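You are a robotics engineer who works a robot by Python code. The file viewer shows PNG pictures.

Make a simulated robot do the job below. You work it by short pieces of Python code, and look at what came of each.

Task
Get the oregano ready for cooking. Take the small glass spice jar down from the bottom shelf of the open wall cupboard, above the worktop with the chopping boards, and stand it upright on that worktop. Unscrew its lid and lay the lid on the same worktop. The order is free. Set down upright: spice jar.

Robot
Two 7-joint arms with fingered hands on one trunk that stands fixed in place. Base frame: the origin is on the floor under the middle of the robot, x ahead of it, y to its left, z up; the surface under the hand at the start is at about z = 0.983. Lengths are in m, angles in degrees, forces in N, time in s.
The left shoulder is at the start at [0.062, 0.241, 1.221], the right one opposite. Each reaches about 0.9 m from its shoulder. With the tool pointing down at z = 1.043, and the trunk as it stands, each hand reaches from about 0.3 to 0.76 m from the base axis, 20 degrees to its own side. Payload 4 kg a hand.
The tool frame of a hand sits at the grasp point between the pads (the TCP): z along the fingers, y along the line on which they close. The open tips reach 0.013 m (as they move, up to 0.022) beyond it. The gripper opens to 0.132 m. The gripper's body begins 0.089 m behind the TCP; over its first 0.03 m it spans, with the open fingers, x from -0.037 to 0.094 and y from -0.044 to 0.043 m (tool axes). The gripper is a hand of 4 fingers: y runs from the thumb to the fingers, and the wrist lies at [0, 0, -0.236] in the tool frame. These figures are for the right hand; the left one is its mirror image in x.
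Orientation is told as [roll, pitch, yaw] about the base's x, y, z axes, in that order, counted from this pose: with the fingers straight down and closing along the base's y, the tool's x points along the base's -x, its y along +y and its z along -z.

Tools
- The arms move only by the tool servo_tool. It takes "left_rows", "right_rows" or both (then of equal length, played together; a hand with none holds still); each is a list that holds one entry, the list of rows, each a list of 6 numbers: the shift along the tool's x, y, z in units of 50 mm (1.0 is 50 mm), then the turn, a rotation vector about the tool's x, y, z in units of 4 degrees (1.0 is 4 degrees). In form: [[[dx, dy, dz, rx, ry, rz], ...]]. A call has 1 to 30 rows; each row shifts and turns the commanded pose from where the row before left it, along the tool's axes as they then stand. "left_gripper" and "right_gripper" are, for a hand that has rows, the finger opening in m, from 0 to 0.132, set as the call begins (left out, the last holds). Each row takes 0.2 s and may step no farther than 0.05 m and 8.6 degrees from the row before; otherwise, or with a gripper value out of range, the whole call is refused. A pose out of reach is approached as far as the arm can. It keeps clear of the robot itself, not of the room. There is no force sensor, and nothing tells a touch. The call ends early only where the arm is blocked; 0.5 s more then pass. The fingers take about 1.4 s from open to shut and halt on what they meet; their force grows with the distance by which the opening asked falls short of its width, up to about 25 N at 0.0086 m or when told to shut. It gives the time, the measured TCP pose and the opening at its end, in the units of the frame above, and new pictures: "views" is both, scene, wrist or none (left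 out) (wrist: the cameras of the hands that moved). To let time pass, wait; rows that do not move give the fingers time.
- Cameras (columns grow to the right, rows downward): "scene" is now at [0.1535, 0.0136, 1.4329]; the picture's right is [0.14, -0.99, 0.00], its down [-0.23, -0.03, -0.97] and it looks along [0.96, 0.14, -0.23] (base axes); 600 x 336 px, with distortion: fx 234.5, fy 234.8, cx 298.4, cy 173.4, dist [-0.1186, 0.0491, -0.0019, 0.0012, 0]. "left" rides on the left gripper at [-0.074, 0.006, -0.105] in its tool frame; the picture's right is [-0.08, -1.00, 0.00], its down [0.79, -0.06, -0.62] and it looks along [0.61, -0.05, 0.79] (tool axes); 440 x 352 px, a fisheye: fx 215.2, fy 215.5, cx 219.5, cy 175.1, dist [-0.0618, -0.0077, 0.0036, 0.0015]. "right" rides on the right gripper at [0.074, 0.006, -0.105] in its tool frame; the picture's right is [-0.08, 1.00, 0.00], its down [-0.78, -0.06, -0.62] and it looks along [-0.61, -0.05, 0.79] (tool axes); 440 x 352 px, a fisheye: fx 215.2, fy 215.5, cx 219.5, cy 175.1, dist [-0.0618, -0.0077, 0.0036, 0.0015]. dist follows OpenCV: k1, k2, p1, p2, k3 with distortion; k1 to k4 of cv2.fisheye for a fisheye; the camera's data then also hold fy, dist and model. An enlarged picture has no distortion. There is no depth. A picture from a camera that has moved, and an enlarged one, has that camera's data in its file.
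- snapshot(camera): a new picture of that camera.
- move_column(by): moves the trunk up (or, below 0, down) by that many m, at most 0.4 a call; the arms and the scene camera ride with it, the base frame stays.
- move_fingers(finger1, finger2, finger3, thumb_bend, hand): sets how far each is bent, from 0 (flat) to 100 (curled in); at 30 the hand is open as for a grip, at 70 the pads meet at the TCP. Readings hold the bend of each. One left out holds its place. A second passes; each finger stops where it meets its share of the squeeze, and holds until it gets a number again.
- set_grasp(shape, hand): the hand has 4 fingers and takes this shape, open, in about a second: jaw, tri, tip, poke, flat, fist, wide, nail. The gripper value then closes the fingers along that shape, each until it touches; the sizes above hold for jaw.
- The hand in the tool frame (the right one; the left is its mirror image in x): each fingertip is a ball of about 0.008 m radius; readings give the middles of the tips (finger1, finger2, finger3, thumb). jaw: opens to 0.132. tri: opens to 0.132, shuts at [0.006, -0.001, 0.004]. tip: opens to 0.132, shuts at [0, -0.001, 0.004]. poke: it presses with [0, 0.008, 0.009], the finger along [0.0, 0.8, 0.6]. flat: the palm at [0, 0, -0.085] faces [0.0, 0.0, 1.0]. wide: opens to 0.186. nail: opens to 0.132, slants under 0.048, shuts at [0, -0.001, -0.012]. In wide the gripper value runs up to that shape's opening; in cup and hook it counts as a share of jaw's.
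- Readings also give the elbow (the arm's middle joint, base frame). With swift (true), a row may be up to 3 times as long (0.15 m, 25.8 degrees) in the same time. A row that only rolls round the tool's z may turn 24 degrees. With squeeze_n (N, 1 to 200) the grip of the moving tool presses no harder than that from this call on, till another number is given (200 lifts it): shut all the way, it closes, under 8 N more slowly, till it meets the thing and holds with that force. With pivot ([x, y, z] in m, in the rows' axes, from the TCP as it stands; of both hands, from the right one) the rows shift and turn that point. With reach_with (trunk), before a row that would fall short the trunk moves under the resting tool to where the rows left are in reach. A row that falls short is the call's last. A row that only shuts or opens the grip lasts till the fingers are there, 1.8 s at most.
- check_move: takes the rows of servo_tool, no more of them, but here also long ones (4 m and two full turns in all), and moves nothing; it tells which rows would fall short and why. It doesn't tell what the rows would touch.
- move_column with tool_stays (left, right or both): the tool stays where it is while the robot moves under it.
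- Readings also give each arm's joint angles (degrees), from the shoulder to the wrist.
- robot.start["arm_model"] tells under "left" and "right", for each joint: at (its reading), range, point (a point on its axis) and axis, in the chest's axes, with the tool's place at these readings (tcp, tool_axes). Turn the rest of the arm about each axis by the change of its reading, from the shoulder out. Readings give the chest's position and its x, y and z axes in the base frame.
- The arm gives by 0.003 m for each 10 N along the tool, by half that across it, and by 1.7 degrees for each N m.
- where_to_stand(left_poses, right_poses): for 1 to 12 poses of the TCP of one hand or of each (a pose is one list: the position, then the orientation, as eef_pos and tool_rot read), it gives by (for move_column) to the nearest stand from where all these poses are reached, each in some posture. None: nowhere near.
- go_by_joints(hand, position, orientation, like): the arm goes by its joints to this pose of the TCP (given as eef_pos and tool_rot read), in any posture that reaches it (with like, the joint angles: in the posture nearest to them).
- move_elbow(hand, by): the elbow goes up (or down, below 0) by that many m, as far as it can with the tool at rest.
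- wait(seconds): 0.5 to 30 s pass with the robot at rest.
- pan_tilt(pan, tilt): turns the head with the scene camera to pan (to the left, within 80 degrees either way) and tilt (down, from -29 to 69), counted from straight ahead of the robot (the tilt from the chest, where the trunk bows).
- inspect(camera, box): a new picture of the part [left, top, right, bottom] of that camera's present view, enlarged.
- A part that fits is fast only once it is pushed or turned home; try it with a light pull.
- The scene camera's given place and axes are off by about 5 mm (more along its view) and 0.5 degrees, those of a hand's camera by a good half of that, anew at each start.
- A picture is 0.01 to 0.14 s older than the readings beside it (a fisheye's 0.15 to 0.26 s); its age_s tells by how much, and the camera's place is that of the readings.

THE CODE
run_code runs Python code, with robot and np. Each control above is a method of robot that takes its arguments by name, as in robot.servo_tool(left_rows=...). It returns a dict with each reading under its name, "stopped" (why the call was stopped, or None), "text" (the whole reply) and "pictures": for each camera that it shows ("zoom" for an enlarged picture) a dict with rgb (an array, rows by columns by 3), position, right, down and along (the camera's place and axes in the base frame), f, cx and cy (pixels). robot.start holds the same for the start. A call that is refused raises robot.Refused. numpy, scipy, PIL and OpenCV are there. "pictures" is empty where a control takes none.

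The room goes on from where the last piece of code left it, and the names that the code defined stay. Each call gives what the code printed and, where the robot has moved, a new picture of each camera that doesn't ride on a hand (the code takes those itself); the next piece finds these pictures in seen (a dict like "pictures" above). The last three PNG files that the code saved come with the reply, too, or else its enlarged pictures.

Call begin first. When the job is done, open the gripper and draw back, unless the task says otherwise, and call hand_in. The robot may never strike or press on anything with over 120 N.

Request:
begin()

```text
The code runs in /workdir/runs/start0.
time: 0.0
left_eef_pos: [0.5206, 0.1201, 1.4159]
left_tool_rot: [0.0, 0.0, 0.0]
left_opening: 0.1318
left_shape: jaw
left_bend: [30.0, 30.0, 30.0, 30.0]
left_fingertips: [[-0.0228, 0.0735, 0.0053], [0.0002, 0.0737, 0.0054], [0.0228, 0.0742, 0.0043], [0.0, -0.0757, 0.0038]]
left_joint angles: [154.4, -4.8, 19.4, 40.1, -5.5, -111.4, 107.3]
left_elbow: [0.2514, 0.203, 1.508]
right_eef_pos: [0.5575, -0.2409, 1.4037]
right_tool_rot: [0.1, 0.0, 0.1]
right_opening: 0.1317
right_shape: jaw
right_bend: [30.0, 30.0, 30.0, 30.0]
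right_fingertips: [[0.0227, 0.0743, 0.0051], [0.0005, 0.0737, 0.0049], [-0.0236, 0.0752, 0.0056], [0.0004, -0.075, 0.0038]]
right_joint angles: [149.2, 1.7, 5.9, 34.1, -5.1, -112.5, -88.0]
right_elbow: [0.2771, -0.2465, 1.4906]
trunk travel left (down, up): [-0.234, 0.117]
chest position: [0.0422, 0.0001, 1.2218]
chest axes: [[0.9988, 0.0, -0.048], [0.0, 1.0, 0.0], [0.048, 0.0, 0.9988]]
head pan, tilt: [8.1, 13.3]
at 0 s; pictures: scene
```

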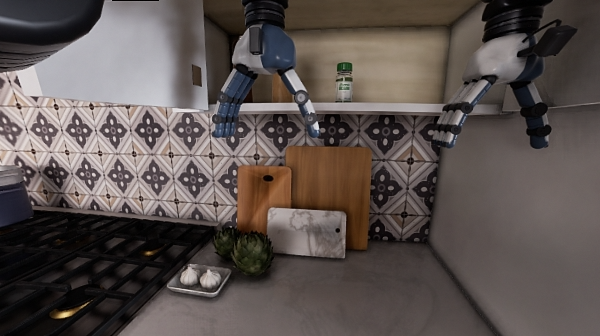

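```python
import pprint
s=robot.start
print(s.keys())
pprint.pprint(s['arm_model'])
p=s['pictures']['scene']
print({k:v for k,v in p.items() if k!='rgb'})
from PIL import Image
r=robot.inspect(camera='scene',box=[290,40,400,120])
print(r['text'])
print({k:v for k,v in r['pictures']['zoom'].items() if k!='rgb'})
Image.fromarray(r['pictures']['zoom']['rgb']).save('z.png')
for c in ['left','right']:
    r=robot.snapshot(camera=c)
    print({k:v for k,v in r['pictures'][c].items() if k!='rgb'})
    Image.fromarray(r['pictures'][c]['rgb']).save(c+'.png')
```

```text
dict_keys(['stopped', 'text', 'time', 'left_eef_pos', 'left_tool_rot', 'left_opening', 'left_shape', 'left_bend', 'left_fingertips', 'left_joint angles', 'left_elbow', 'right_eef_pos', 'right_tool_rot', 'right_opening', 'right_shape', 'right_bend', 'right_fingertips', 'right_joint angles', 'right_elbow', 'trunk travel left (down, up)', 'chest position', 'chest axes', 'head pan, tilt', 'pictures', 'arm_model'])
{'left': {'at': [154.36, -4.79, 19.42, 40.13, -5.49, -111.42, 107.31],
          'axis': [[0.0, -1.0, 0.0],
                   [-0.9015, 0.0, 0.4327],
                   [-0.4312, 0.0835, -0.8984],
                   [0.3338, 0.9398, -0.0729],
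                   [-0.8699, 0.2773, -0.4078],
                   [-0.2975, -0.9546, -0.0146],
                   [-0.0484, -0.0002, 0.9988]],
          'point': [[0.02, 0.1702, 0.0],
                    [0.02, 0.2412, 0.0],
                    [0.0644, 0.2326, 0.0925],
                    [0.1935, 0.2025, 0.2952],
                    [0.2706, 0.1804, 0.3642],
                    [0.458, 0.1207, 0.452],
                    [0.4607, 0.1207, 0.3971]],
          'range': [[-66.0, 170.0],
                    [-23.0, 147.0],
                    [-147.0, 147.0],
                    [2.0, 144.0],
                    [-164.0, 164.0],
                    [-115.0, 115.0],
                    [-172.0, 172.0]],
          'slides': [False, False, False, False, False, False, False],
          'tcp': [0.4695, 0.1207, 0.216],
          'tool_axes': [[-0.9988, 0.0003, -0.0484],
                        [0.0003, 1.0, 0.0002],
                        [0.0484, 0.0002, -0.9988]]},
 'right': {'at': [149.16, 1.75, 5.95, 34.12, -5.13, -112.45, -87.96],
           'axis': [[0.0, -1.0, 0.0],
                    [0.8586, 0.0, -0.5127],
                    [0.5124, -0.0305, 0.8582],
                    [-0.0735, 0.9941, 0.0792],
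                    [0.9041, 0.0329, 0.426],
                    [0.0355, -0.9994, 0.0017],
                    [0.0483, 0.0, -0.9988]],
           'point': [[0.02, -0.1702, 0.0],
                     [0.02, -0.2412, 0.0],
                     [0.0728, -0.2443, 0.0884],
                     [0.2219, -0.2485, 0.2791],
                     [0.3008, -0.2483, 0.3497],
                     [0.4955, -0.2412, 0.4415],
                     [0.4982, -0.2412, 0.3865]],
           'range': [[-66.0, 170.0],
                     [-23.0, 147.0],
                     [-147.0, 147.0],
                     [2.0, 144.0],
                     [-164.0, 164.0],
                     [-115.0, 115.0],
                     [-172.0, 172.0]],
           'slides': [False, False, False, False, False, False, False],
           'tcp': [0.5069, -0.2412, 0.2054],
           'tool_axes': [[-0.9988, 0.0001, -0.0483],
                         [0.0001, 1.0, 0.0],
                         [0.0483, 0.0, -0.9988]]}}
{'position': array([0.1535, 0.0136, 1.4329]), 'right': array([ 0.1406, -0.9901,  0.    ]), 'down': array([-0.2278, -0.0324, -0.9732]), 'along': array([ 0.9635,  0.1368, -0.2301]), 'f': 234.5, 'cx': 298.4, 'cy': 173.4, 'fy': 234.8, 'dist': array([-0.1186,  0.0491, -0.0019,  0.0012,  0.    ]), 'model': 'radial', 'age_s': 0.037}
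3.86 times; it has an f, cx and cy of its own
{'position': array([0.1535, 0.0136, 1.4329]), 'right': array([ 0.1406, -0.9901,  0.    ]), 'down': array([-0.2278, -0.0324, -0.9732]), 'along': array([ 0.9635,  0.1368, -0.2301]), 'f': 904.5, 'cx': 111.4, 'cy': 538.5, 'age_s': 0.037}
{'position': array([0.5962, 0.1279, 1.5219]), 'right': array([ 0.0776, -0.997 , -0.0011]), 'down': array([-0.7852, -0.0618,  0.6162]), 'along': array([-0.6143, -0.047 , -0.7876]), 'f': 215.2, 'cx': 219.5, 'cy': 175.1, 'fy': 215.5, 'dist': array([-0.0618, -0.0077,  0.0036,  0.0015]), 'model': 'fisheye', 'age_s': 0.172}
{'position': array([ 0.4848, -0.237 ,  1.5092]), 'right': array([0.0775, 0.997 , 0.0011]), 'down': array([ 0.7844, -0.0616,  0.6172]), 'along': array([ 0.6154, -0.047 , -0.7868]), 'f': 215.2, 'cx': 219.5, 'cy': 175.1, 'fy': 215.5, 'dist': array([-0.0618, -0.0077,  0.0036,  0.0015]), 'model': 'fisheye', 'age_s': 0.211}
at 0 s; pictures: z.png, left.png, right.png
```

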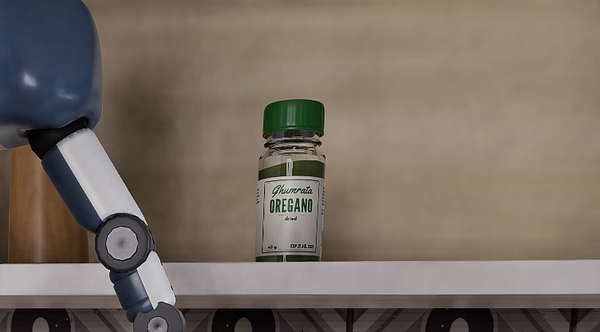

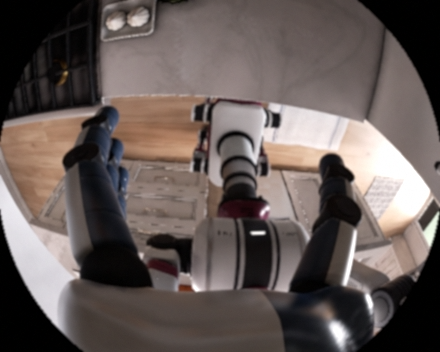

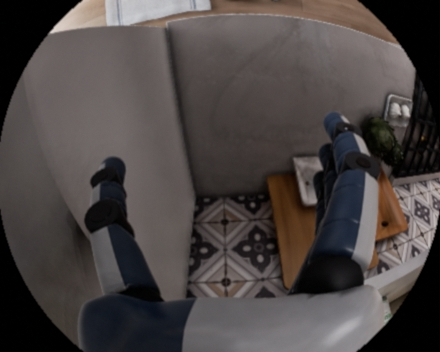

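```python
import cv2
from scipy.spatial.transform import Rotation as Rot
np.set_printoptions(precision=4,suppress=True,linewidth=160)
def ray(p,u,v):
    fy=p.get('fy',p['f'])
    K=np.array([[p['f'],0,p['cx']],[0,fy,p['cy']],[0,0,1]])
    pt=np.array([[[u,v]]],float)
    m=p.get('model')
    if m=='fisheye':
        n=cv2.fisheye.undistortPoints(pt,K,np.array(p['dist'],float))[0,0]
    elif m is not None and 'dist' in p:
        n=cv2.undistortPointsIter(pt,K,np.array(p['dist'],float),None,None,(3,100,1e-9))[0,0]
    else:
        n=np.array([(u-p['cx'])/p['f'],(v-p['cy'])/fy])
    d=n[0]*np.array(p['right'])+n[1]*np.array(p['down'])+np.array(p['along'])
    return np.array(p['position']),d/np.linalg.norm(d)
def proj(p,X):
    X=np.atleast_2d(np.array(X,float))-np.array(p['position'])
    c=np.stack([X@np.array(p['right']),X@np.array(p['down']),X@np.array(p['along'])],1)
    fy=p.get('fy',p['f'])
    K=np.array([[p['f'],0,p['cx']],[0,fy,p['cy']],[0,0,1]])
    m=p.get('model')
    if m=='fisheye':
        o,_=cv2.fisheye.projectPoints(c[:,None,:],np.zeros(3),np.zeros(3),K,np.array(p['dist'],float))
    elif m is not None and 'dist' in p:
        o,_=cv2.projectPoints(c,np.zeros(3),np.zeros(3),K,np.array(p['dist'],float))
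    else:
        o,_=cv2.projectPoints(c,np.zeros(3),np.zeros(3),K,np.zeros(5))
    return o[:,0,:]
def onplane(p,u,v,ax,val):
    o,d=ray(p,u,v); t=(val-o[ax])/d[ax]; return o+t*d
def tri(*rays):
    A=np.zeros((3,3));b=np.zeros(3)
    for o,d in rays:
        M=np.eye(3)-np.outer(d,d);A+=M;b+=M@o
    X=np.linalg.solve(A,b)
    return X,[float(np.linalg.norm((np.eye(3)-np.outer(d,d))@(X-o))) for o,d in rays]
R0=np.diag([-1.,1,-1])
def rpy2R(rpy): return Rot.from_euler('xyz',rpy,degrees=True).as_matrix()@R0
def R2rpy(R): return Rot.from_matrix(R@R0.T).as_euler('xyz',degrees=True)
def save(p,name,scale=1):
    im=Image.fromarray(p['rgb'])
    if scale!=1: im=im.resize((int(im.width*scale),int(im.height*scale)),Image.LANCZOS)
    im.save(name)
P={}
P['s0']=robot.start['pictures']['scene']
r=robot.inspect(camera='scene',box=[290,40,400,120]); P['z0']=r['pictures']['zoom']
r=robot.pan_tilt(pan=-25,tilt=0); P['a']=r['pictures']['scene']; save(P['a'],'a.png',2)
print(r['text'])
r=robot.pan_tilt(pan=0,tilt=45); P['b']=r['pictures']['scene']; save(P['b'],'b.png',2)
r=robot.pan_tilt(pan=0,tilt=-10); P['c']=r['pictures']['scene']; save(P['c'],'c.png',2)
for k in 'abc': print(P[k]['position'],P[k]['along'])
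```

```text
time: 1.4
left_eef_pos: [0.5206, 0.1201, 1.4159]
left_tool_rot: [0.0, 0.0, 0.0]
left_opening: 0.1318
left_shape: jaw
left_bend: [30.0, 30.0, 30.0, 30.0]
left_fingertips: [[-0.0228, 0.0735, 0.0053], [0.0002, 0.0737, 0.0054], [0.0228, 0.0742, 0.0043], [0.0, -0.0757, 0.0038]]
left_joint angles: [154.4, -4.8, 19.4, 40.1, -5.5, -111.4, 107.3]
left_elbow: [0.2514, 0.203, 1.508]
right_eef_pos: [0.5575, -0.2409, 1.4037]
right_tool_rot: [0.1, 0.0, 0.1]
right_opening: 0.1317
right_shape: jaw
right_bend: [30.0, 30.0, 30.0, 30.0]
right_fingertips: [[0.0227, 0.0743, 0.0051], [0.0005, 0.0737, 0.0049], [-0.0236, 0.0752, 0.0056], [0.0004, -0.075, 0.0038]]
right_joint angles: [149.2, 1.7, 5.9, 34.1, -5.1, -112.5, -88.0]
right_elbow: [0.2771, -0.2491, 1.4905]
trunk travel left (down, up): [-0.234, 0.117]
chest position: [0.0422, 0.0001, 1.2218]
chest axes: [[0.9988, 0.0, -0.048], [0.0, 1.0, 0.0], [0.048, 0.0, 0.9988]]
head pan, tilt: [-25.0, 0.1]
[ 0.1425 -0.0396  1.455 ] [ 0.906  -0.4232 -0.0015]
[0.1415 0.0001 1.3816] [ 0.7068  0.0008 -0.7074]
[0.1454 0.0001 1.4711] [0.9846 0.0011 0.175 ]
at 5 s; pictures: scene, a.png, b.png, c.png
```

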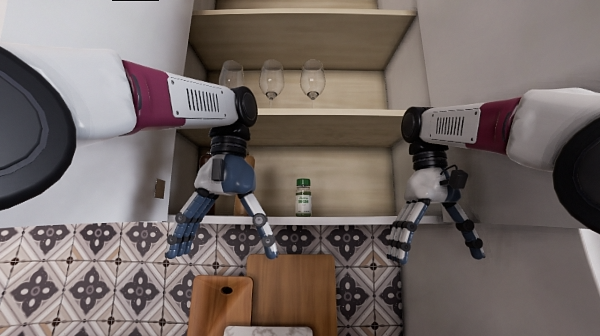

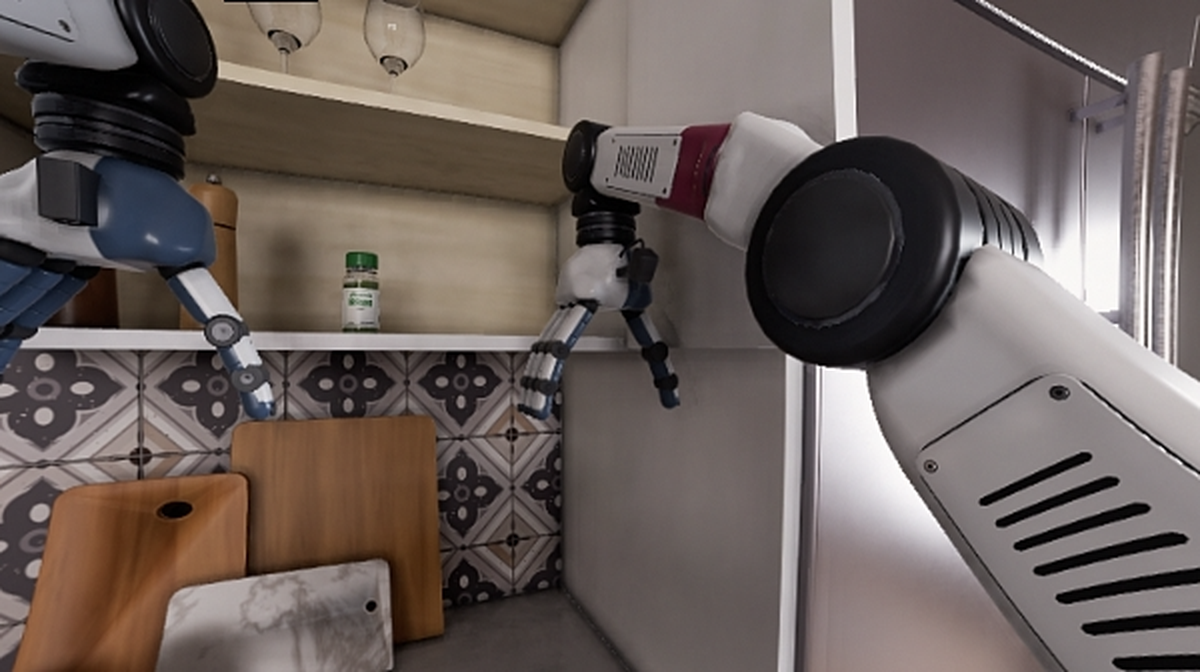

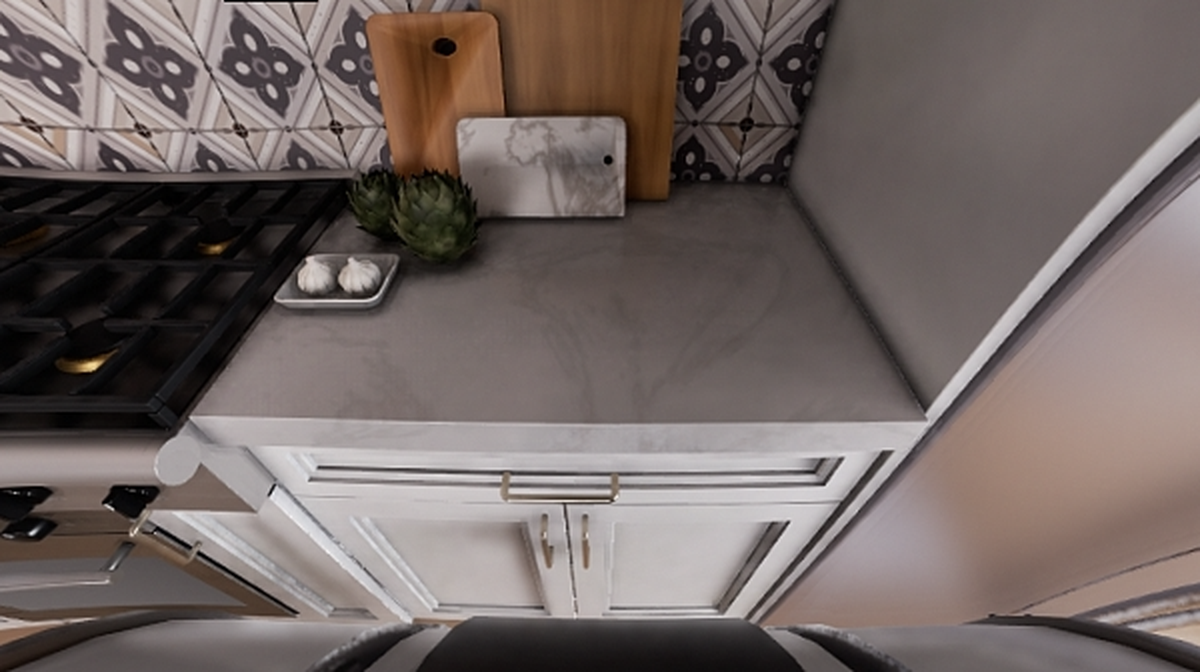

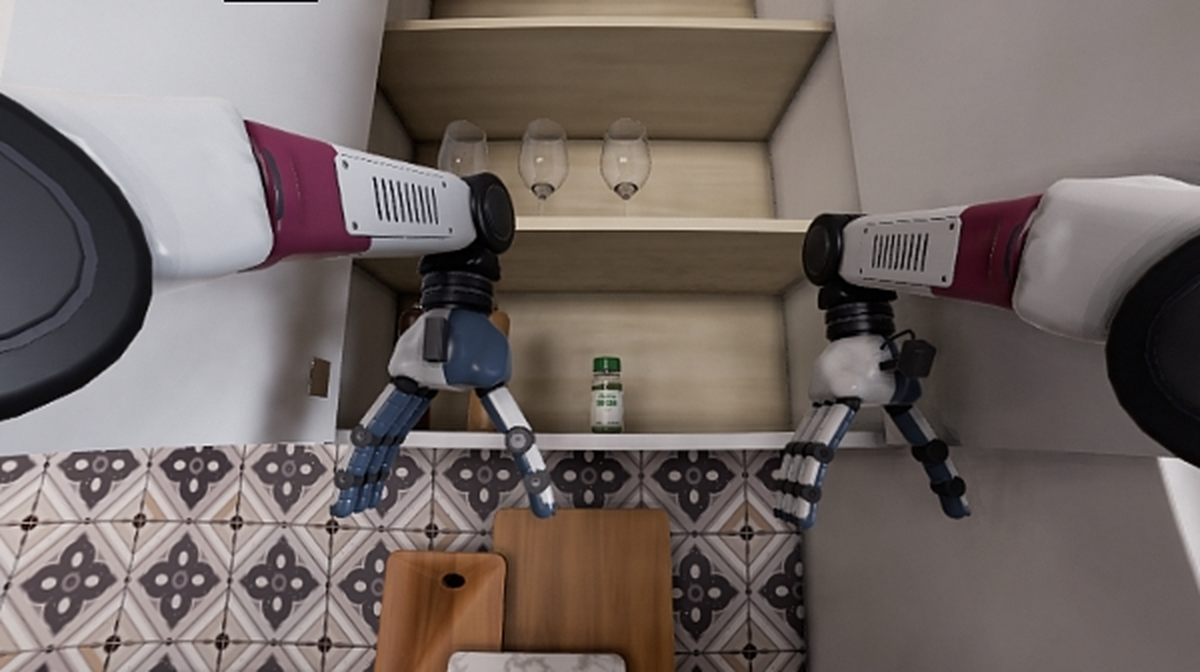

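```python
b=P['b']
for n,(u,v) in dict(fl=(190,416),fr=(925,420),br=(790,184),marbleR=(625,217),marbleL=(480,217),boardR=(668,200),tray=(380,308),arti=(440,265)).items():
    print(n,onplane(b,u/2,v/2,2,0.983))
Z={}
def zoom_at(X,half=30,cam='scene',pic=None,asp=1.0):
    u,v=proj(pic,X)[0]
    H,W=pic['rgb'].shape[:2]
    box=[int(max(0,u-half*asp)),int(max(0,v-half)),int(min(W,u+half*asp)),int(min(H,v+half))]
    return robot.inspect(camera=cam,box=box)['pictures']['zoom']
r=robot.inspect(camera='scene',box=[253,165,353,230]); Z['c']=r['pictures']['zoom']; save(Z['c'],'zc.png'); print(r['text'])
r=robot.pan_tilt(pan=-40,tilt=10); P['d']=r['pictures']['scene']; print(P['d']['position'])
Z['d']=zoom_at([0.8,-0.01,1.53],33,pic=P['d'],asp=1.5); save(Z['d'],'zd.png')
r=robot.pan_tilt(pan=40,tilt=10); P['e']=r['pictures']['scene']; print(P['e']['position'])
Z['e']=zoom_at([0.8,-0.01,1.53],33,pic=P['e'],asp=1.5); save(Z['e'],'ze.png')
```

```text
fl [0.4292 0.4539 0.983 ]
fr [ 0.4271 -0.3556  0.983 ]
br [ 0.9814 -0.3701  0.983 ]
marbleR [ 0.8472 -0.0464  0.983 ]
marbleL [0.8499 0.1991 0.983 ]
boardR [ 0.9082 -0.1255  0.983 ]
tray [0.6128 0.2928 0.983 ]
arti [0.7106 0.2335 0.983 ]
5.05 times; it has an f, cx and cy of its own
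[ 0.1316 -0.062   1.4385]
[0.1316 0.062  1.4385]
at 8 s; pictures: scene, zc.png, zd.png, ze.png
```

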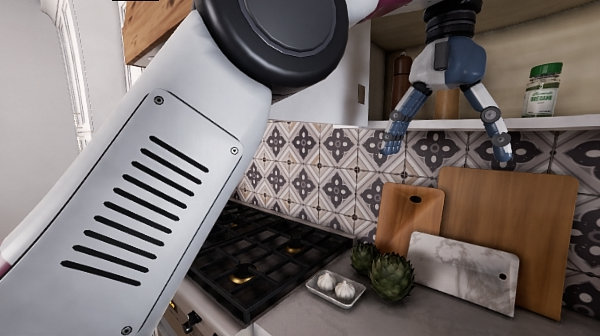

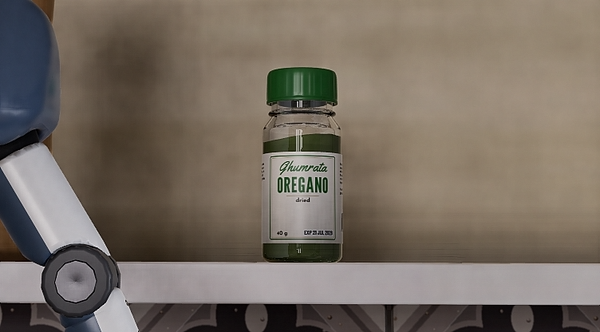

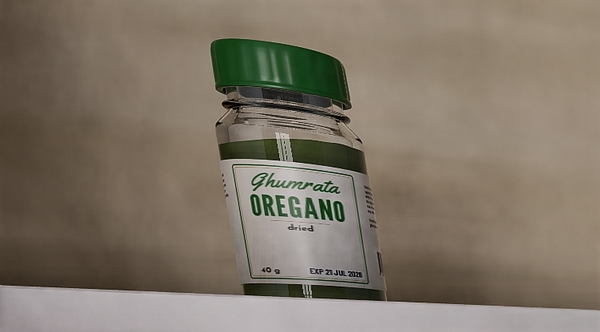

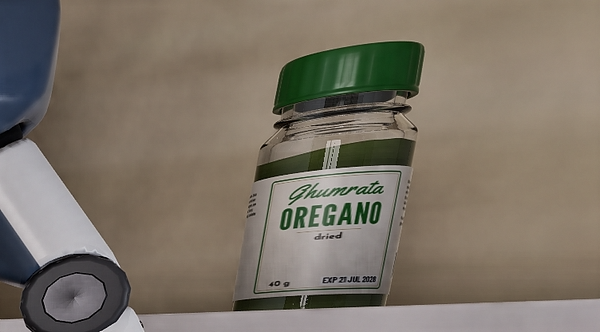

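```python
print(tri(ray(Z['c'],303,200),ray(Z['d'],300.5,228),ray(Z['e'],328,237),ray(P['z0'],291,218)))
print(tri(ray(Z['d'],300.5,228),ray(Z['e'],328,237)))
# cap centre
print(tri(ray(Z['c'],302,87),ray(Z['d'],281,73),ray(Z['e'],348,78),ray(P['z0'],294,118)))
for x in [0.72,0.75,0.78,0.81]:
    print(x,[onplane(Z['c'],u,v,0,x) for u,v in [(302,68),(267,87),(337,87),(302,103),(262,200),(343,200),(302,262)]])
c=P['c']
for x in [0.65,0.7,0.75]:
    print(x,[onplane(c,u/2,v/2,0,x) for u,v in [(607,433),(607,449),(607,218),(607,232),(338,432),(885,432)]])
a=P['a']
print('shelf R corner',tri(ray(c,885/2,432/2),ray(a,626/2,339/2)))
print('shelf back R top',tri(ray(c,781/2,294/2),ray(a,557/2,204/2)))
```

```text
(array([ 0.762 , -0.0132,  1.4985]), [0.0006096067624743967, 0.0021863030164092235, 0.001236615094459211, 0.0007529438897137371])
(array([ 0.7639, -0.0131,  1.4992]), [0.0016853432553479485, 0.001685343255347534])
(array([ 0.784 , -0.0134,  1.5607]), [0.0008617325534879876, 0.0024065544154372935, 0.0015462507421722964, 0.0005727374558139904])
0.72 [array([ 0.72  , -0.0118,  1.5604]), array([0.72  , 0.0053, 1.551 ]), array([ 0.72  , -0.0289,  1.551 ]), array([ 0.72  , -0.0118,  1.5431]), array([0.72  , 0.0077, 1.4961]), array([ 0.72  , -0.0313,  1.4961]), array([ 0.72  , -0.0115,  1.4668])]
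0.75 [array([ 0.75  , -0.0124,  1.5651]), array([0.75  , 0.0056, 1.5552]), array([ 0.75  , -0.0304,  1.5552]), array([ 0.75  , -0.0124,  1.5469]), array([0.75  , 0.0081, 1.4974]), array([ 0.75  , -0.033 ,  1.4974]), array([ 0.75  , -0.0121,  1.4666])]
0.78 [array([ 0.78  , -0.0131,  1.5697]), array([0.78  , 0.0059, 1.5594]), array([ 0.78  , -0.0319,  1.5593]), array([ 0.78  , -0.013 ,  1.5506]), array([0.78  , 0.0085, 1.4987]), array([ 0.78  , -0.0346,  1.4987]), array([ 0.78  , -0.0127,  1.4663])]
0.81 [array([ 0.81  , -0.0137,  1.5744]), array([0.81  , 0.0062, 1.5635]), array([ 0.81  , -0.0335,  1.5635]), array([ 0.81  , -0.0136,  1.5544]), array([0.81  , 0.0089, 1.5   ]), array([ 0.81  , -0.0362,  1.5   ]), array([ 0.81  , -0.0133,  1.4661])]
0.65 [array([ 0.65  , -0.0102,  1.4678]), array([ 0.65  , -0.0101,  1.451 ]), array([ 0.65  , -0.0111,  1.712 ]), array([ 0.65  , -0.011 ,  1.6946]), array([0.65  , 0.2857, 1.4654]), array([ 0.65  , -0.3169,  1.4649])]
0.7 [array([ 0.7   , -0.0112,  1.4675]), array([ 0.7   , -0.0111,  1.449 ]), array([ 0.7   , -0.0122,  1.7359]), array([ 0.7   , -0.0121,  1.7167]), array([0.7   , 0.314 , 1.4648]), array([ 0.7   , -0.3484,  1.4643])]
0.75 [array([ 0.75  , -0.0122,  1.4671]), array([ 0.75  , -0.0121,  1.447 ]), array([ 0.75  , -0.0133,  1.7598]), array([ 0.75  , -0.0132,  1.7389]), array([0.75  , 0.3423, 1.4642]), array([ 0.75  , -0.3798,  1.4637])]
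shelf R corner (array([ 0.6494, -0.3163,  1.4643]), [0.0006740468680662001, 0.0006740468680661382])
shelf back R top (array([ 0.94  , -0.33  ,  1.7106]), [0.0031803950907121855, 0.0031803950907123802])
at 8 s; pictures: none, as the robot has not moved
```

```python
AM=robot.start['arm_model']
S=dict(robot.start)
def upd(r):
    for k,v in r.items():
        if k not in('pictures','text'): S[k]=v
    return r
def fk(h,q,chest=None):
    m=AM[h]; T=np.eye(4); pts=[]
    for i in range(7):
        a=np.array(m['axis'][i]);a/=np.linalg.norm(a);p=np.array(m['point'][i])
        pts.append(T[:3,:3]@p+T[:3,3])
        Ri=Rot.from_rotvec(a*np.radians(q[i]-m['at'][i])).as_matrix()
        Ti=np.eye(4);Ti[:3,:3]=Ri;Ti[:3,3]=p-Ri@p
        T=T@Ti
    tcp=T[:3,:3]@np.array(m['tcp'])+T[:3,3]
    R=T[:3,:3]@np.array(m['tool_axes']).T
    cp,C=chest if chest else (np.array(S['chest position']),np.array(S['chest axes']).T)
    return C@tcp+cp,C@R,[C@p+cp for p in pts]
for h in ['left','right']:
    t,R,pts=fk(h,S[h+'_joint angles']); print(t,R2rpy(R),np.array(pts))
print('left door corner',[onplane(P['s0'],37,93,1,y) for y in (0.29,0.31,0.4,0.57)])
print([onplane(P['c'],u/2,v/2,2,1.447) for u,v in [(335,442),(200,446),(100,450),(0,455)]])
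print('mill',tri(ray(P['a'],214/2,178/2),ray(P['e'],447,60)), [onplane(P['a'],236/2,260/2,0,x) for x in (0.75,0.8,0.85,0.9)])
r=robot.pan_tilt(pan=60,tilt=-15); upd(r); P['f']=r['pictures']['scene']; save(P['f'],'a.png',2)
r=robot.pan_tilt(pan=-60,tilt=-15); upd(r); P['g']=r['pictures']['scene']; save(P['g'],'b.png',2)
r=robot.pan_tilt(pan=0,tilt=10); upd(r)
```

```text
[0.5215 0.1208 1.4154] [ 0.0224 -0.1146 -0.0084] [[0.0622 0.1703 1.2208]
 [0.0622 0.2413 1.2208]
 [0.1109 0.2327 1.3111]
 [0.2494 0.2026 1.5075]
 [0.3297 0.1805 1.5728]
 [0.521  0.1208 1.6517]
 [0.5211 0.1208 1.5968]]
[ 0.558  -0.2409  1.4031] [-0.0421 -0.0246  0.0301] [[ 0.0622 -0.1701  1.2208]
 [ 0.0622 -0.2411  1.2208]
 [ 0.1191 -0.2441  1.3066]
 [ 0.277  -0.2481  1.4901]
 [ 0.3592 -0.2479  1.5569]
 [ 0.558  -0.2407  1.6394]
 [ 0.558  -0.2408  1.5844]]
left door corner [array([0.3355, 0.29  , 1.4586]), array([0.3487, 0.31  , 1.4604]), array([0.408 , 0.4   , 1.4688]), array([0.5199, 0.57  , 1.4846])]
[array([0.8739, 0.4163, 1.447 ]), array([0.636, 0.437, 1.447]), array([0.5476, 0.45  , 1.447 ]), array([0.5066, 0.4746, 1.447 ])]
mill (array([0.7813, 0.1492, 1.6274]), [0.018587463093029534, 0.018587463093029652]) [array([0.75  , 0.1153, 1.549 ]), array([0.8   , 0.128 , 1.5567]), array([0.85  , 0.1408, 1.5644]), array([0.9   , 0.1535, 1.5722])]
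at 13 s; pictures: scene, a.png, b.png
```

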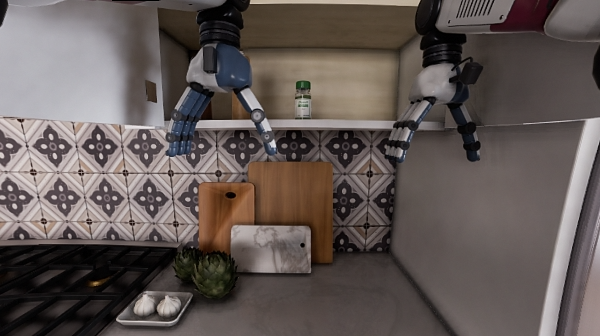

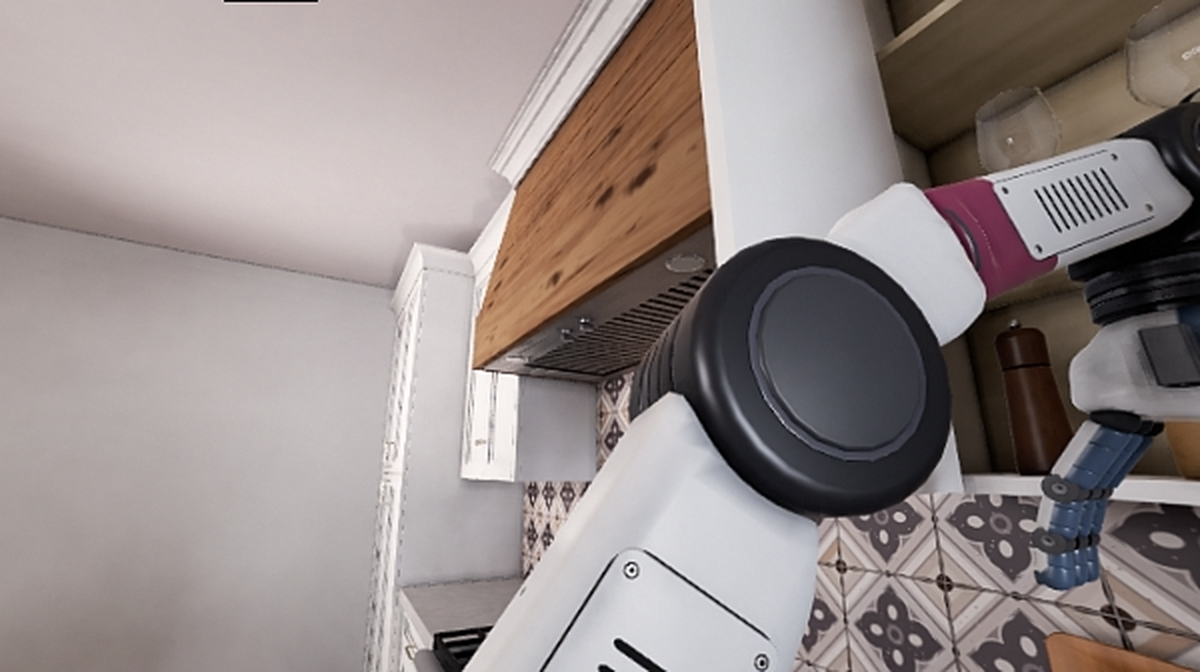

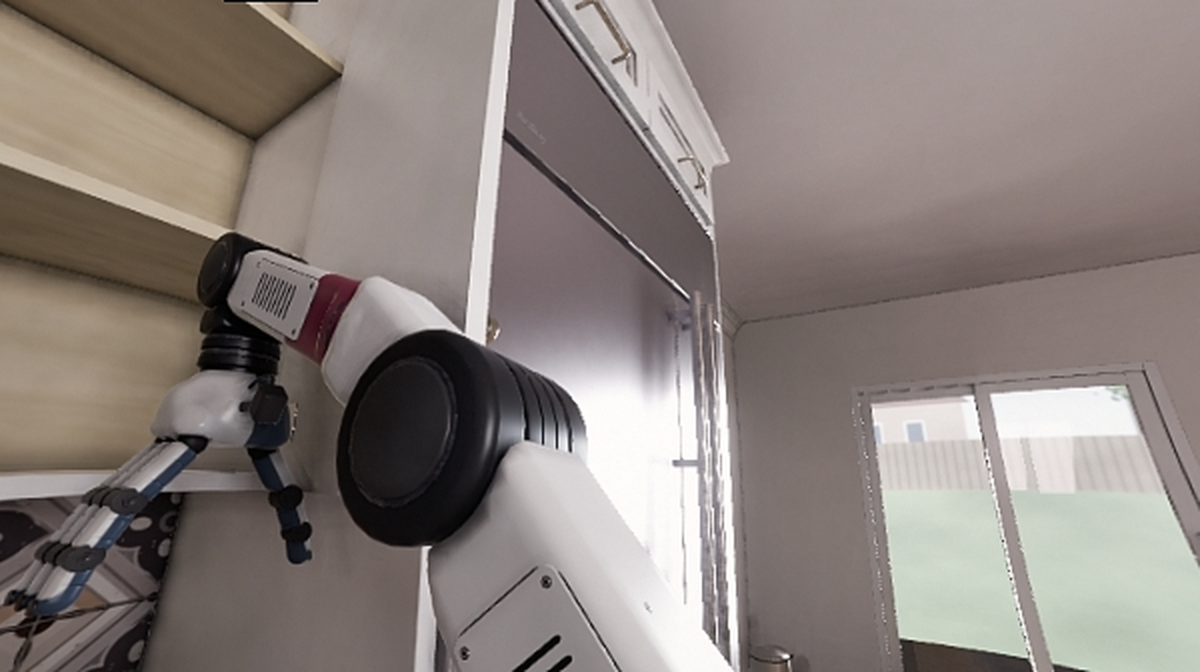

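```python
def flat(r):
    o,d=r; d=d.copy(); o=o.copy(); d[2]=0;o[2]=0; return o,d/np.linalg.norm(d)
def tri2(r1,r2):
    (o1,d1),(o2,d2)=flat(r1),flat(r2)
    t=np.linalg.solve(np.stack([d1[:2],-d2[:2]],1),(o2-o1)[:2]); return o1+t[0]*d1
print('Ldoor',tri2(ray(P['f'],706/2,120/2),ray(P['s0'],37,93)), tri2(ray(P['f'],706/2,120/2),ray(P['e'],243,5)))
print('Rdoor',tri2(ray(P['g'],473/2,250/2),ray(P['a'],835/2,60/2)))
def pose(h): return np.array(S[h+'_eef_pos']),rpy2R(S[h+'_tool_rot'])
def mkrows(p0,Ra,p1,Rb,step=0.03,rstep=6,n=None):
    rv=Rot.from_matrix(Ra.T@Rb).as_rotvec()
    if n is None: n=max(1,int(np.ceil(np.linalg.norm(p1-p0)/step)),int(np.ceil(np.degrees(np.linalg.norm(rv))/rstep)))
    rows=[];R=Ra.copy();dR=Rot.from_rotvec(rv/n).as_matrix()
    for i in range(n):
        d=R.T@((p1-p0)/n)
        rows.append([float(x) for x in list(d/0.05)+list(np.degrees(rv/n)/4)])
        R=R@dR
    return rows
def st(h=None):
    for k in ([h] if h else ['left','right']):
        print(k,'pos',S[k+'_eef_pos'],'rot',S[k+'_tool_rot'],'open',S[k+'_opening'],'elbow',S[k+'_elbow'],'q',S[k+'_joint angles'])
    if S['stopped']: print('STOPPED',S['stopped'])
def move(h,p1=None,Rb=None,step=0.03,rstep=6,check=False,quiet=False,**kw):
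    p0,Ra=pose(h)
    p1=p0 if p1 is None else np.array(p1,float); Rb=Ra if Rb is None else Rb
    rows=mkrows(p0,Ra,p1,Rb,step,rstep)
    if check:
        r=robot.check_move(**{h+'_rows':[rows]}); print(r['text']); return r
    for i in range(0,len(rows),30):
        r=upd(robot.servo_tool(**{h+'_rows':[rows[i:i+30]]},**kw))
        if r['stopped']: break
    if not quiet: st(h)
    return r
r=upd(robot.move_column(by=-0.08)); print(r['text'])
```

```text
Ldoor [0.3549 0.3194 0.    ] [0.2535 0.2213 0.    ]
Rdoor [ 0.3322 -0.2935  0.    ]
time: 14.9
left_eef_pos: [0.5238, 0.128, 1.335]
left_tool_rot: [-0.5, -0.3, 0.0]
left_opening: 0.1319
left_shape: jaw
left_bend: [30.0, 30.0, 30.0, 30.0]
left_fingertips: [[-0.0228, 0.0735, 0.0053], [0.0002, 0.0737, 0.0054], [0.0228, 0.0742, 0.0043], [0.0, -0.0757, 0.0038]]
left_joint angles: [170.2, 1.9, 30.8, 54.2, -12.9, -107.3, 114.5]
left_elbow: [0.2487, 0.2368, 1.4489]
right_eef_pos: [0.5609, -0.2323, 1.323]
right_tool_rot: [-0.5, 0.3, 0.4]
right_opening: 0.1317
right_shape: jaw
right_bend: [30.0, 30.0, 30.0, 30.0]
right_fingertips: [[0.0227, 0.0743, 0.0051], [0.0005, 0.0737, 0.0049], [-0.0236, 0.0752, 0.0056], [0.0004, -0.075, 0.0038]]
right_joint angles: [168.0, 5.4, 12.6, 51.2, -10.4, -106.7, -83.7]
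right_elbow: [0.2655, -0.2645, 1.4402]
trunk travel left (down, up): [-0.154, 0.197]
chest position: [0.0841, 0.0043, 1.1416]
chest axes: [[0.9796, -0.001, -0.201], [-0.0001, 1.0, -0.0053], [0.201, 0.0052, 0.9796]]
head pan, tilt: [-0.1, 9.9]
at 15 s; pictures: scene
```

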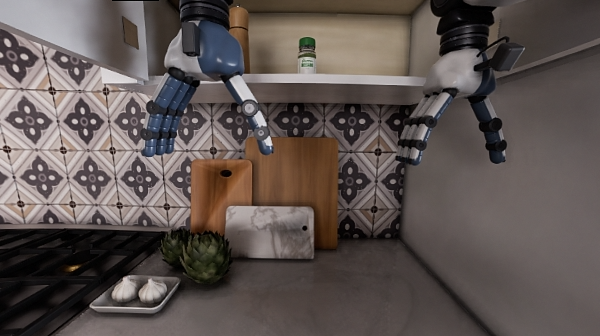

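```python
BOX={'Ldoor':([0.34,0.30,1.447],[0.66,0.35,2.4]),'Rdoor':([0.33,-0.36,1.447],[0.66,-0.305,2.4]),
     'Rwall':([0.41,-1.3,0],[1.0,-0.355,2.4]),'top':([0.42,-0.36,0],[1.0,1.3,0.983]),'shelf':([0.65,-0.36,1.447],[1.0,0.33,1.467]),'shelf2':([0.65,-0.36,1.69],[1.0,0.33,1.72])}
def bd(X,b):
    lo,hi=np.array(b[0]),np.array(b[1]); return np.linalg.norm(np.maximum(0,np.maximum(lo-X,X-hi)),axis=-1)
def clr(h,q=None,chest=None,pr=True):
    t,R,pts=fk(h,S[h+'_joint angles'] if q is None else q,chest)
    sh,el,wr=pts[1],pts[3],pts[5]
    L=lambda a,b:a+np.linspace(0,1,15)[:,None]*(b-a)
    parts={'upper':(L(sh,el),0.055),'elbow':(el[None],0.072),'fore':(L(pts[4],wr),0.047),'hand':(L(wr,t-R[:,2]*0.1),0.042)}
    out=sorted((round(float(bd(X,b).min()-r),3),n,k) for n,(X,r) in parts.items() for k,b in BOX.items())
    if pr: print('  clr',h,out[:3])
    return out[0][0]
clr('left');clr('right')
move('right',[0.55,-0.19,1.31],rpy2R([0,0,0]),step=0.02);clr('right')
move('right',[0.54,-0.15,1.28],rpy2R([0,0,0]),step=0.02);clr('right')
```

```text
clr left [(0.032, 'elbow', 'Ldoor'), (0.04, 'fore', 'Ldoor'), (0.049, 'upper', 'Ldoor')]
  clr right [(0.002, 'fore', 'Rdoor'), (0.004, 'elbow', 'Rdoor'), (0.021, 'upper', 'Rdoor')]
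right pos [0.5475, -0.1986, 1.3121] rot [0.4, -0.2, -0.1] open 0.1317 elbow [0.2517, -0.2704, 1.4487] q [169.3, 6.6, 21.6, 58.1, -13.8, -102.8, -74.9]
  clr right [(0.006, 'fore', 'Rdoor'), (0.013, 'elbow', 'Rdoor'), (0.03, 'upper', 'Rdoor')]
right pos [0.5418, -0.1499, 1.2798] rot [0.2, 0.0, -0.2] open 0.1317 elbow [0.2492, -0.2662, 1.4464] q [169.9, 6.6, 28.9, 66.2, -15.8, -97.0, -66.4]
  clr right [(0.015, 'elbow', 'Rdoor'), (0.023, 'fore', 'Rdoor'), (0.032, 'upper', 'Rdoor')]
at 17 s; pictures: scene
```

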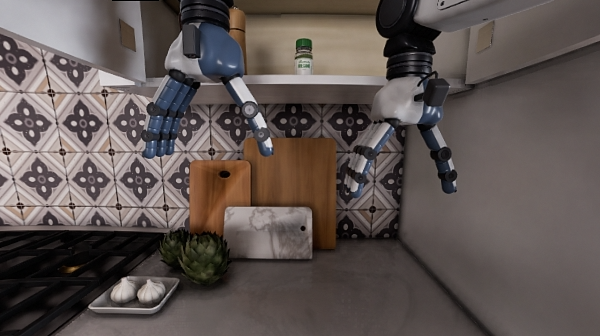

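```python
move('right',[0.53,-0.14,1.23],rpy2R([0,0,0]),step=0.025);c1=clr('right')
if c1>0.012:
    move('right',[0.52,-0.14,1.17],rpy2R([0,0,0]),step=0.025);clr('right')
move('left',[0.51,0.12,1.29],rpy2R([0,0,0]),step=0.025);c1=clr('left')
if c1>0.015:
    move('left',[0.51,0.12,1.24],rpy2R([0,0,0]),step=0.025);c1=clr('left')
print(S['chest position'])
```

```text
right pos [0.532, -0.1399, 1.2291] rot [0.2, 0.0, -0.2] open 0.1317 elbow [0.2474, -0.2879, 1.4452] q [170.0, 10.6, 33.3, 78.7, -20.0, -88.2, -60.2]
  clr right [(0.011, 'elbow', 'Rdoor'), (0.012, 'fore', 'Rdoor'), (0.028, 'upper', 'Rdoor')]
left pos [0.5108, 0.117, 1.2901] rot [0.0, -0.1, 0.0] open 0.1319 elbow [0.2503, 0.2813, 1.4482] q [169.8, 10.0, 41.7, 69.6, -21.8, -99.3, 124.1]
  clr left [(0.016, 'fore', 'Ldoor'), (0.022, 'elbow', 'Ldoor'), (0.039, 'upper', 'Ldoor')]
left pos [0.4975, 0.1067, 1.2524] rot [1.0, -0.3, -0.6] open 0.1319 elbow [0.2487, 0.2974, 1.4439] q [169.4, 13.3, 46.2, 79.7, -25.7, -93.5, 129.9]
STOPPED stopped in row 3 (left hand): the arm was blocked; the commanded pose is now the measured one
  clr left [(0.011, 'fore', 'Ldoor'), (0.019, 'elbow', 'Ldoor'), (0.036, 'upper', 'Ldoor')]
[0.0821, -0.0005, 1.1419]
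at 21 s; pictures: scene
```

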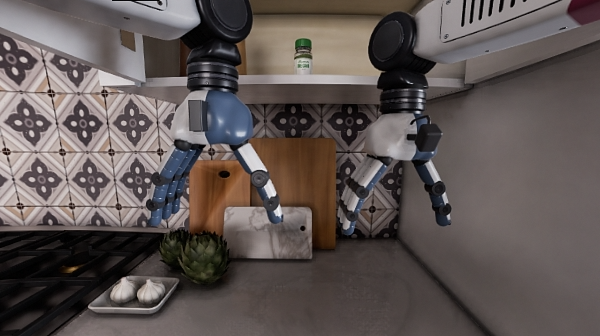

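```python
r=upd(robot.pan_tilt(pan=70,tilt=-29)); P['h']=r['pictures']['scene']; save(P['h'],'a.png',2); print(P['h']['position'])
r=upd(robot.pan_tilt(pan=-70,tilt=-29)); P['i']=r['pictures']['scene']; save(P['i'],'b.png',2); print(P['i']['position'])
r=upd(robot.pan_tilt(pan=0,tilt=-10)); P['j']=r['pictures']['scene']; save(P['j'],'c.png',2)
st()
```

```text
[0.1368 0.0647 1.4125]
[ 0.1367 -0.0672  1.4123]
left pos [0.4976, 0.1066, 1.2525] rot [1.0, -0.3, -0.6] open 0.1319 elbow [0.2487, 0.2974, 1.4439] q [169.3, 13.3, 46.2, 79.7, -25.7, -93.5, 129.9]
right pos [0.5285, -0.1402, 1.2297] rot [-0.2, -0.2, -0.2] open 0.1317 elbow [0.2502, -0.29, 1.4469] q [169.9, 11.1, 34.7, 78.6, -21.2, -89.0, -59.2]
at 27 s; pictures: scene, a.png, b.png, c.png
```

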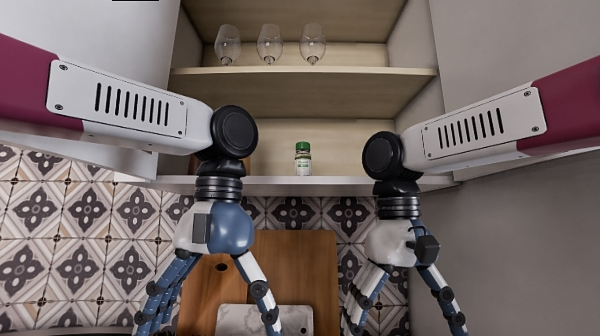

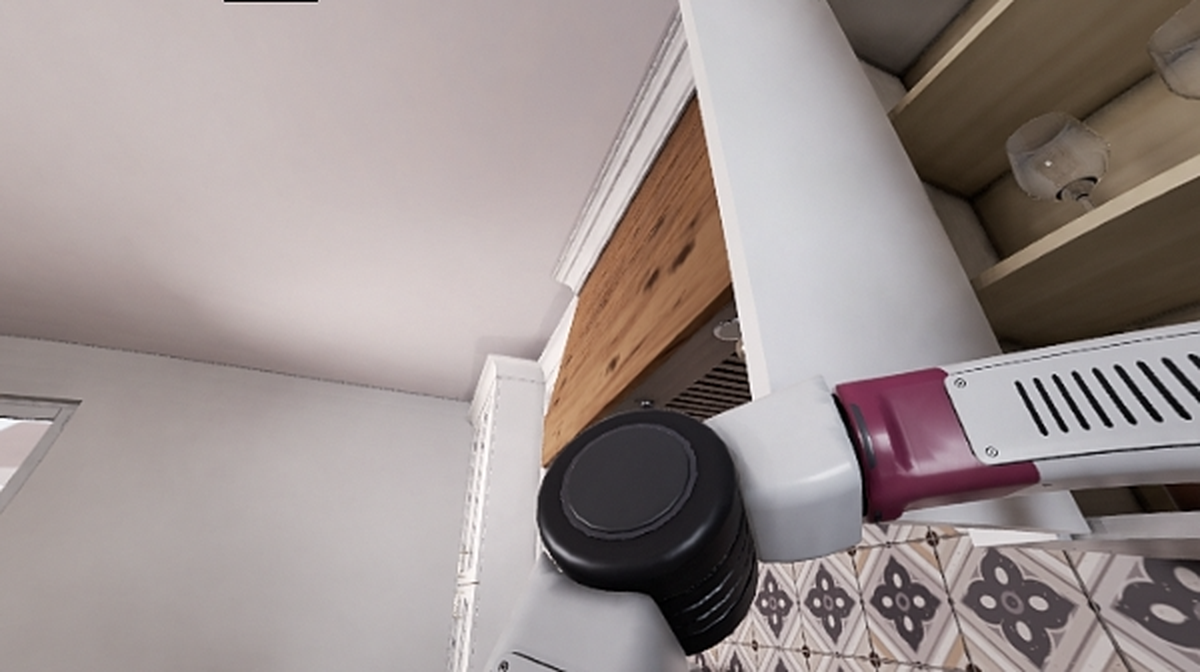

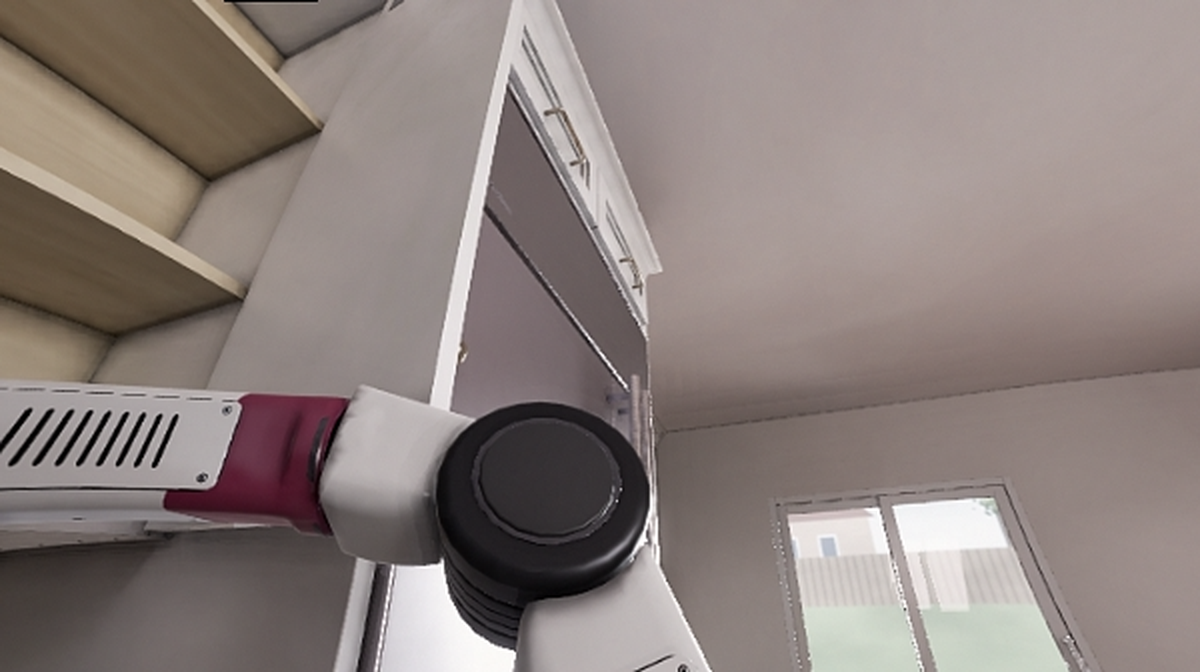

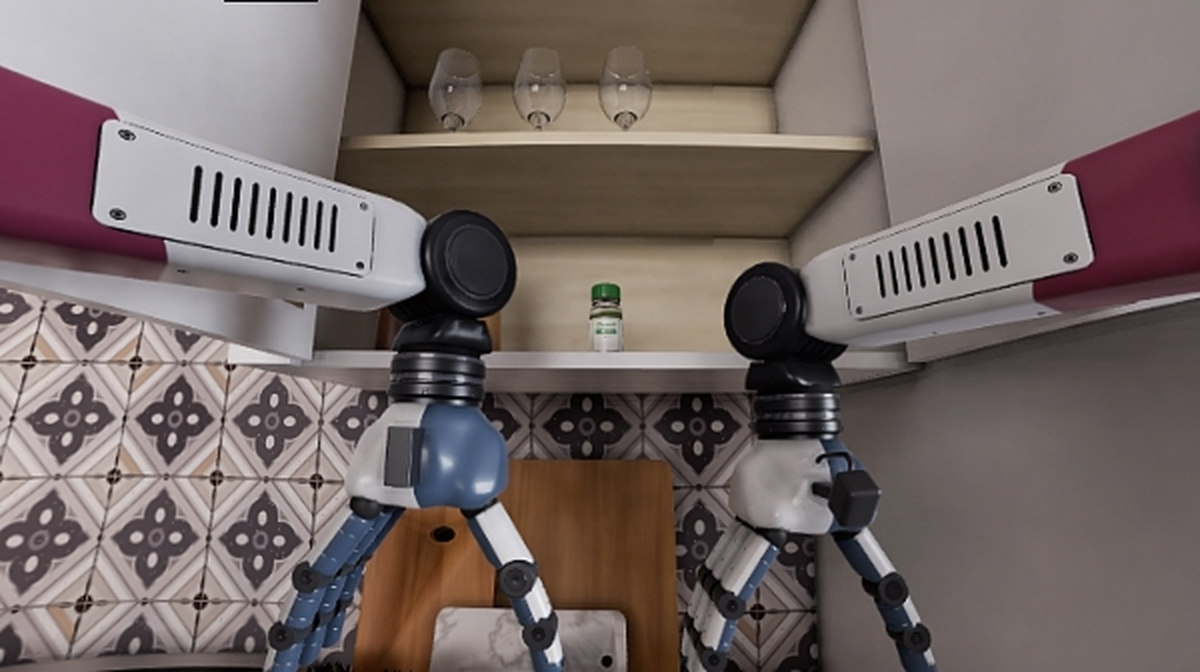

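```python
print('Ldoor',tri2(ray(P['h'],742/2,300/2),ray(P['s0'],37,93)),tri2(ray(P['h'],742/2,300/2),ray(P['f'],706/2,120/2)))
for pic,(u,v) in [('h',(750,300)),('f',(713,120))]:
    print(pic,onplane(P[pic],u/2,v/2,0,0.35))
print('s0',onplane(P['s0'],37,93,0,0.35))
for pic,(u,v) in [('i',(443,330)),('g',(473,250)),('a',(835,60))]:
    print(pic,onplane(P[pic],u/2,v/2,0,0.35))
from scipy.optimize import least_squares
def clr(h,q=None,chest=None,pr=True):
    t,R,pts=fk(h,S[h+'_joint angles'] if q is None else q,chest)
    sh,el,wr=pts[1],pts[3],pts[5]
    L=lambda a,b:a+np.linspace(0,1,12)[:,None]*(b-a)
    parts={'upper':(L(sh,el),0.055),'elbow':(el[None],0.08),'fore0':(L(el,pts[4]),0.062),'fore':(L(pts[4],wr),0.052),'hand':(L(wr,t-R[:,2]*0.1),0.042)}
    out=sorted((round(float(bd(X,b).min()-r),3),n,k) for n,(X,r) in parts.items() for k,b in BOX.items())
    if pr: print('  clr',h,out[:3])
    return out[0][0]
def ik(h,p,R,q0,chest=None,w=0.002,elbow=None,we=0.05):
    rg=np.array(AM[h]['range']); q0=np.clip(np.array(q0,float),rg[:,0]+1e-3,rg[:,1]-1e-3)
    def f(q):
        t,Rq,pts=fk(h,q,chest)
        e=[(t-p)*10,Rot.from_matrix(Rq@R.T).as_rotvec()*2,np.radians(q-q0)*w]
        if elbow is not None: e.append((pts[3]-np.array(elbow))*we)
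        return np.concatenate(e)
    s=least_squares(f,q0,bounds=(rg[:,0],rg[:,1]),x_scale=57)
    return s.x,np.linalg.norm(s.fun[:6])
def sim(h,wps,q=None,chest=None,n=4):
    q=np.array(S[h+'_joint angles'] if q is None else q); p0,Ra,_=fk(h,q,chest)
    for p1,Rb in wps:
        p1=np.array(p1);rv=Rot.from_matrix(Ra.T@Rb).as_rotvec()
        for i in range(1,n+1):
            q,e=ik(h,p0+(p1-p0)*i/n,Ra@Rot.from_rotvec(rv*i/n).as_matrix(),q,chest,w=0.01)
            print(np.round(p0+(p1-p0)*i/n,3),np.round(q),'e%.3f'%e,'el',np.round(fk(h,q,chest)[2][3],3),'clr',clr(h,q,chest,False))
        p0,Ra=p1,Rb
    return q
clr('left');clr('right')
D=rpy2R([0,0,0])
sim('left',[([0.45,0.08,1.27],D),([0.43,0.10,1.15],D)])
sim('right',[([0.46,-0.12,1.23],D),([0.43,-0.14,1.12],D)])
```

```text
Ldoor [0.3504 0.3125 0.    ] [0.3632 0.3274 0.    ]
h [0.35   0.303  1.6158]
f [0.35   0.3065 1.7675]
s0 [0.35   0.312  1.4606]
i [ 0.35   -0.3116  1.5916]
g [ 0.35   -0.3105  1.6456]
a [ 0.35   -0.3174  1.6515]
  clr left [(-0.011, 'fore0', 'Ldoor'), (0.006, 'fore', 'Ldoor'), (0.01, 'elbow', 'Ldoor')]
  clr right [(-0.016, 'fore0', 'Rdoor'), (0.001, 'elbow', 'Rdoor'), (0.004, 'fore', 'Rdoor')]
[0.486 0.1   1.257] [170.  14.  48.  81. -26. -94. 132.] e0.000 el [0.245 0.3   1.446] clr -0.007
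[0.474 0.093 1.261] [170.  15.  51.  82. -26. -95. 135.] e0.000 el [0.244 0.305 1.446] clr -0.007
[0.462 0.087 1.266] [170.  16.  54.  83. -27. -95. 138.] e0.000 el [0.242 0.309 1.446] clr -0.006
[0.45 0.08 1.27] [170.  16.  57.  84. -27. -96. 141.] e0.000 el [0.241 0.312 1.445] clr -0.004
[0.445 0.085 1.24 ] [170.  19.  56.  91. -28. -91. 142.] e0.000 el [0.24  0.326 1.442] clr -0.011
[0.44 0.09 1.21] [170.  21.  55.  97. -29. -87. 144.] e0.000 el [0.24  0.337 1.439] clr -0.017
[0.435 0.095 1.18 ] [170.  22.  54. 103. -31. -82. 145.] e0.000 el [0.241 0.347 1.435] clr -0.022
[0.43 0.1  1.15] [169.  23.  52. 109. -33. -77. 147.] e0.000 el [0.244 0.354 1.431] clr -0.024
[ 0.512 -0.135  1.231] [170.  15.  40.  82. -25. -89. -54.] e0.000 el [ 0.247 -0.309  1.443] clr -0.026
[ 0.495 -0.13   1.231] [170.  17.  45.  86. -27. -90. -49.] e0.000 el [ 0.244 -0.324  1.441] clr -0.032
[ 0.477 -0.125  1.23 ] [170.  20.  49.  89. -29. -90. -45.] e0.000 el [ 0.242 -0.337  1.438] clr -0.035
[ 0.46 -0.12  1.23] [170.  22.  52.  92. -30. -91. -41.] e0.000 el [ 0.239 -0.347  1.436] clr -0.036
[ 0.452 -0.125  1.203] [170.  24.  52.  99. -32. -87. -40.] e0.000 el [ 0.238 -0.36   1.432] clr -0.042
[ 0.445 -0.13   1.175] [170.  26.  51. 104. -33. -82. -38.] e0.000 el [ 0.237 -0.37   1.428] clr -0.043
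[ 0.438 -0.135  1.148] [170.  27.  49. 110. -35. -78. -36.] e0.000 el [ 0.237 -0.379  1.424] clr -0.036
[ 0.43 -0.14  1.12] [169.  29.  48. 115. -37. -74. -35.] e0.000 el [ 0.238 -0.386  1.42 ] clr -0.026
at 27 s; pictures: none, as the robot has not moved
```

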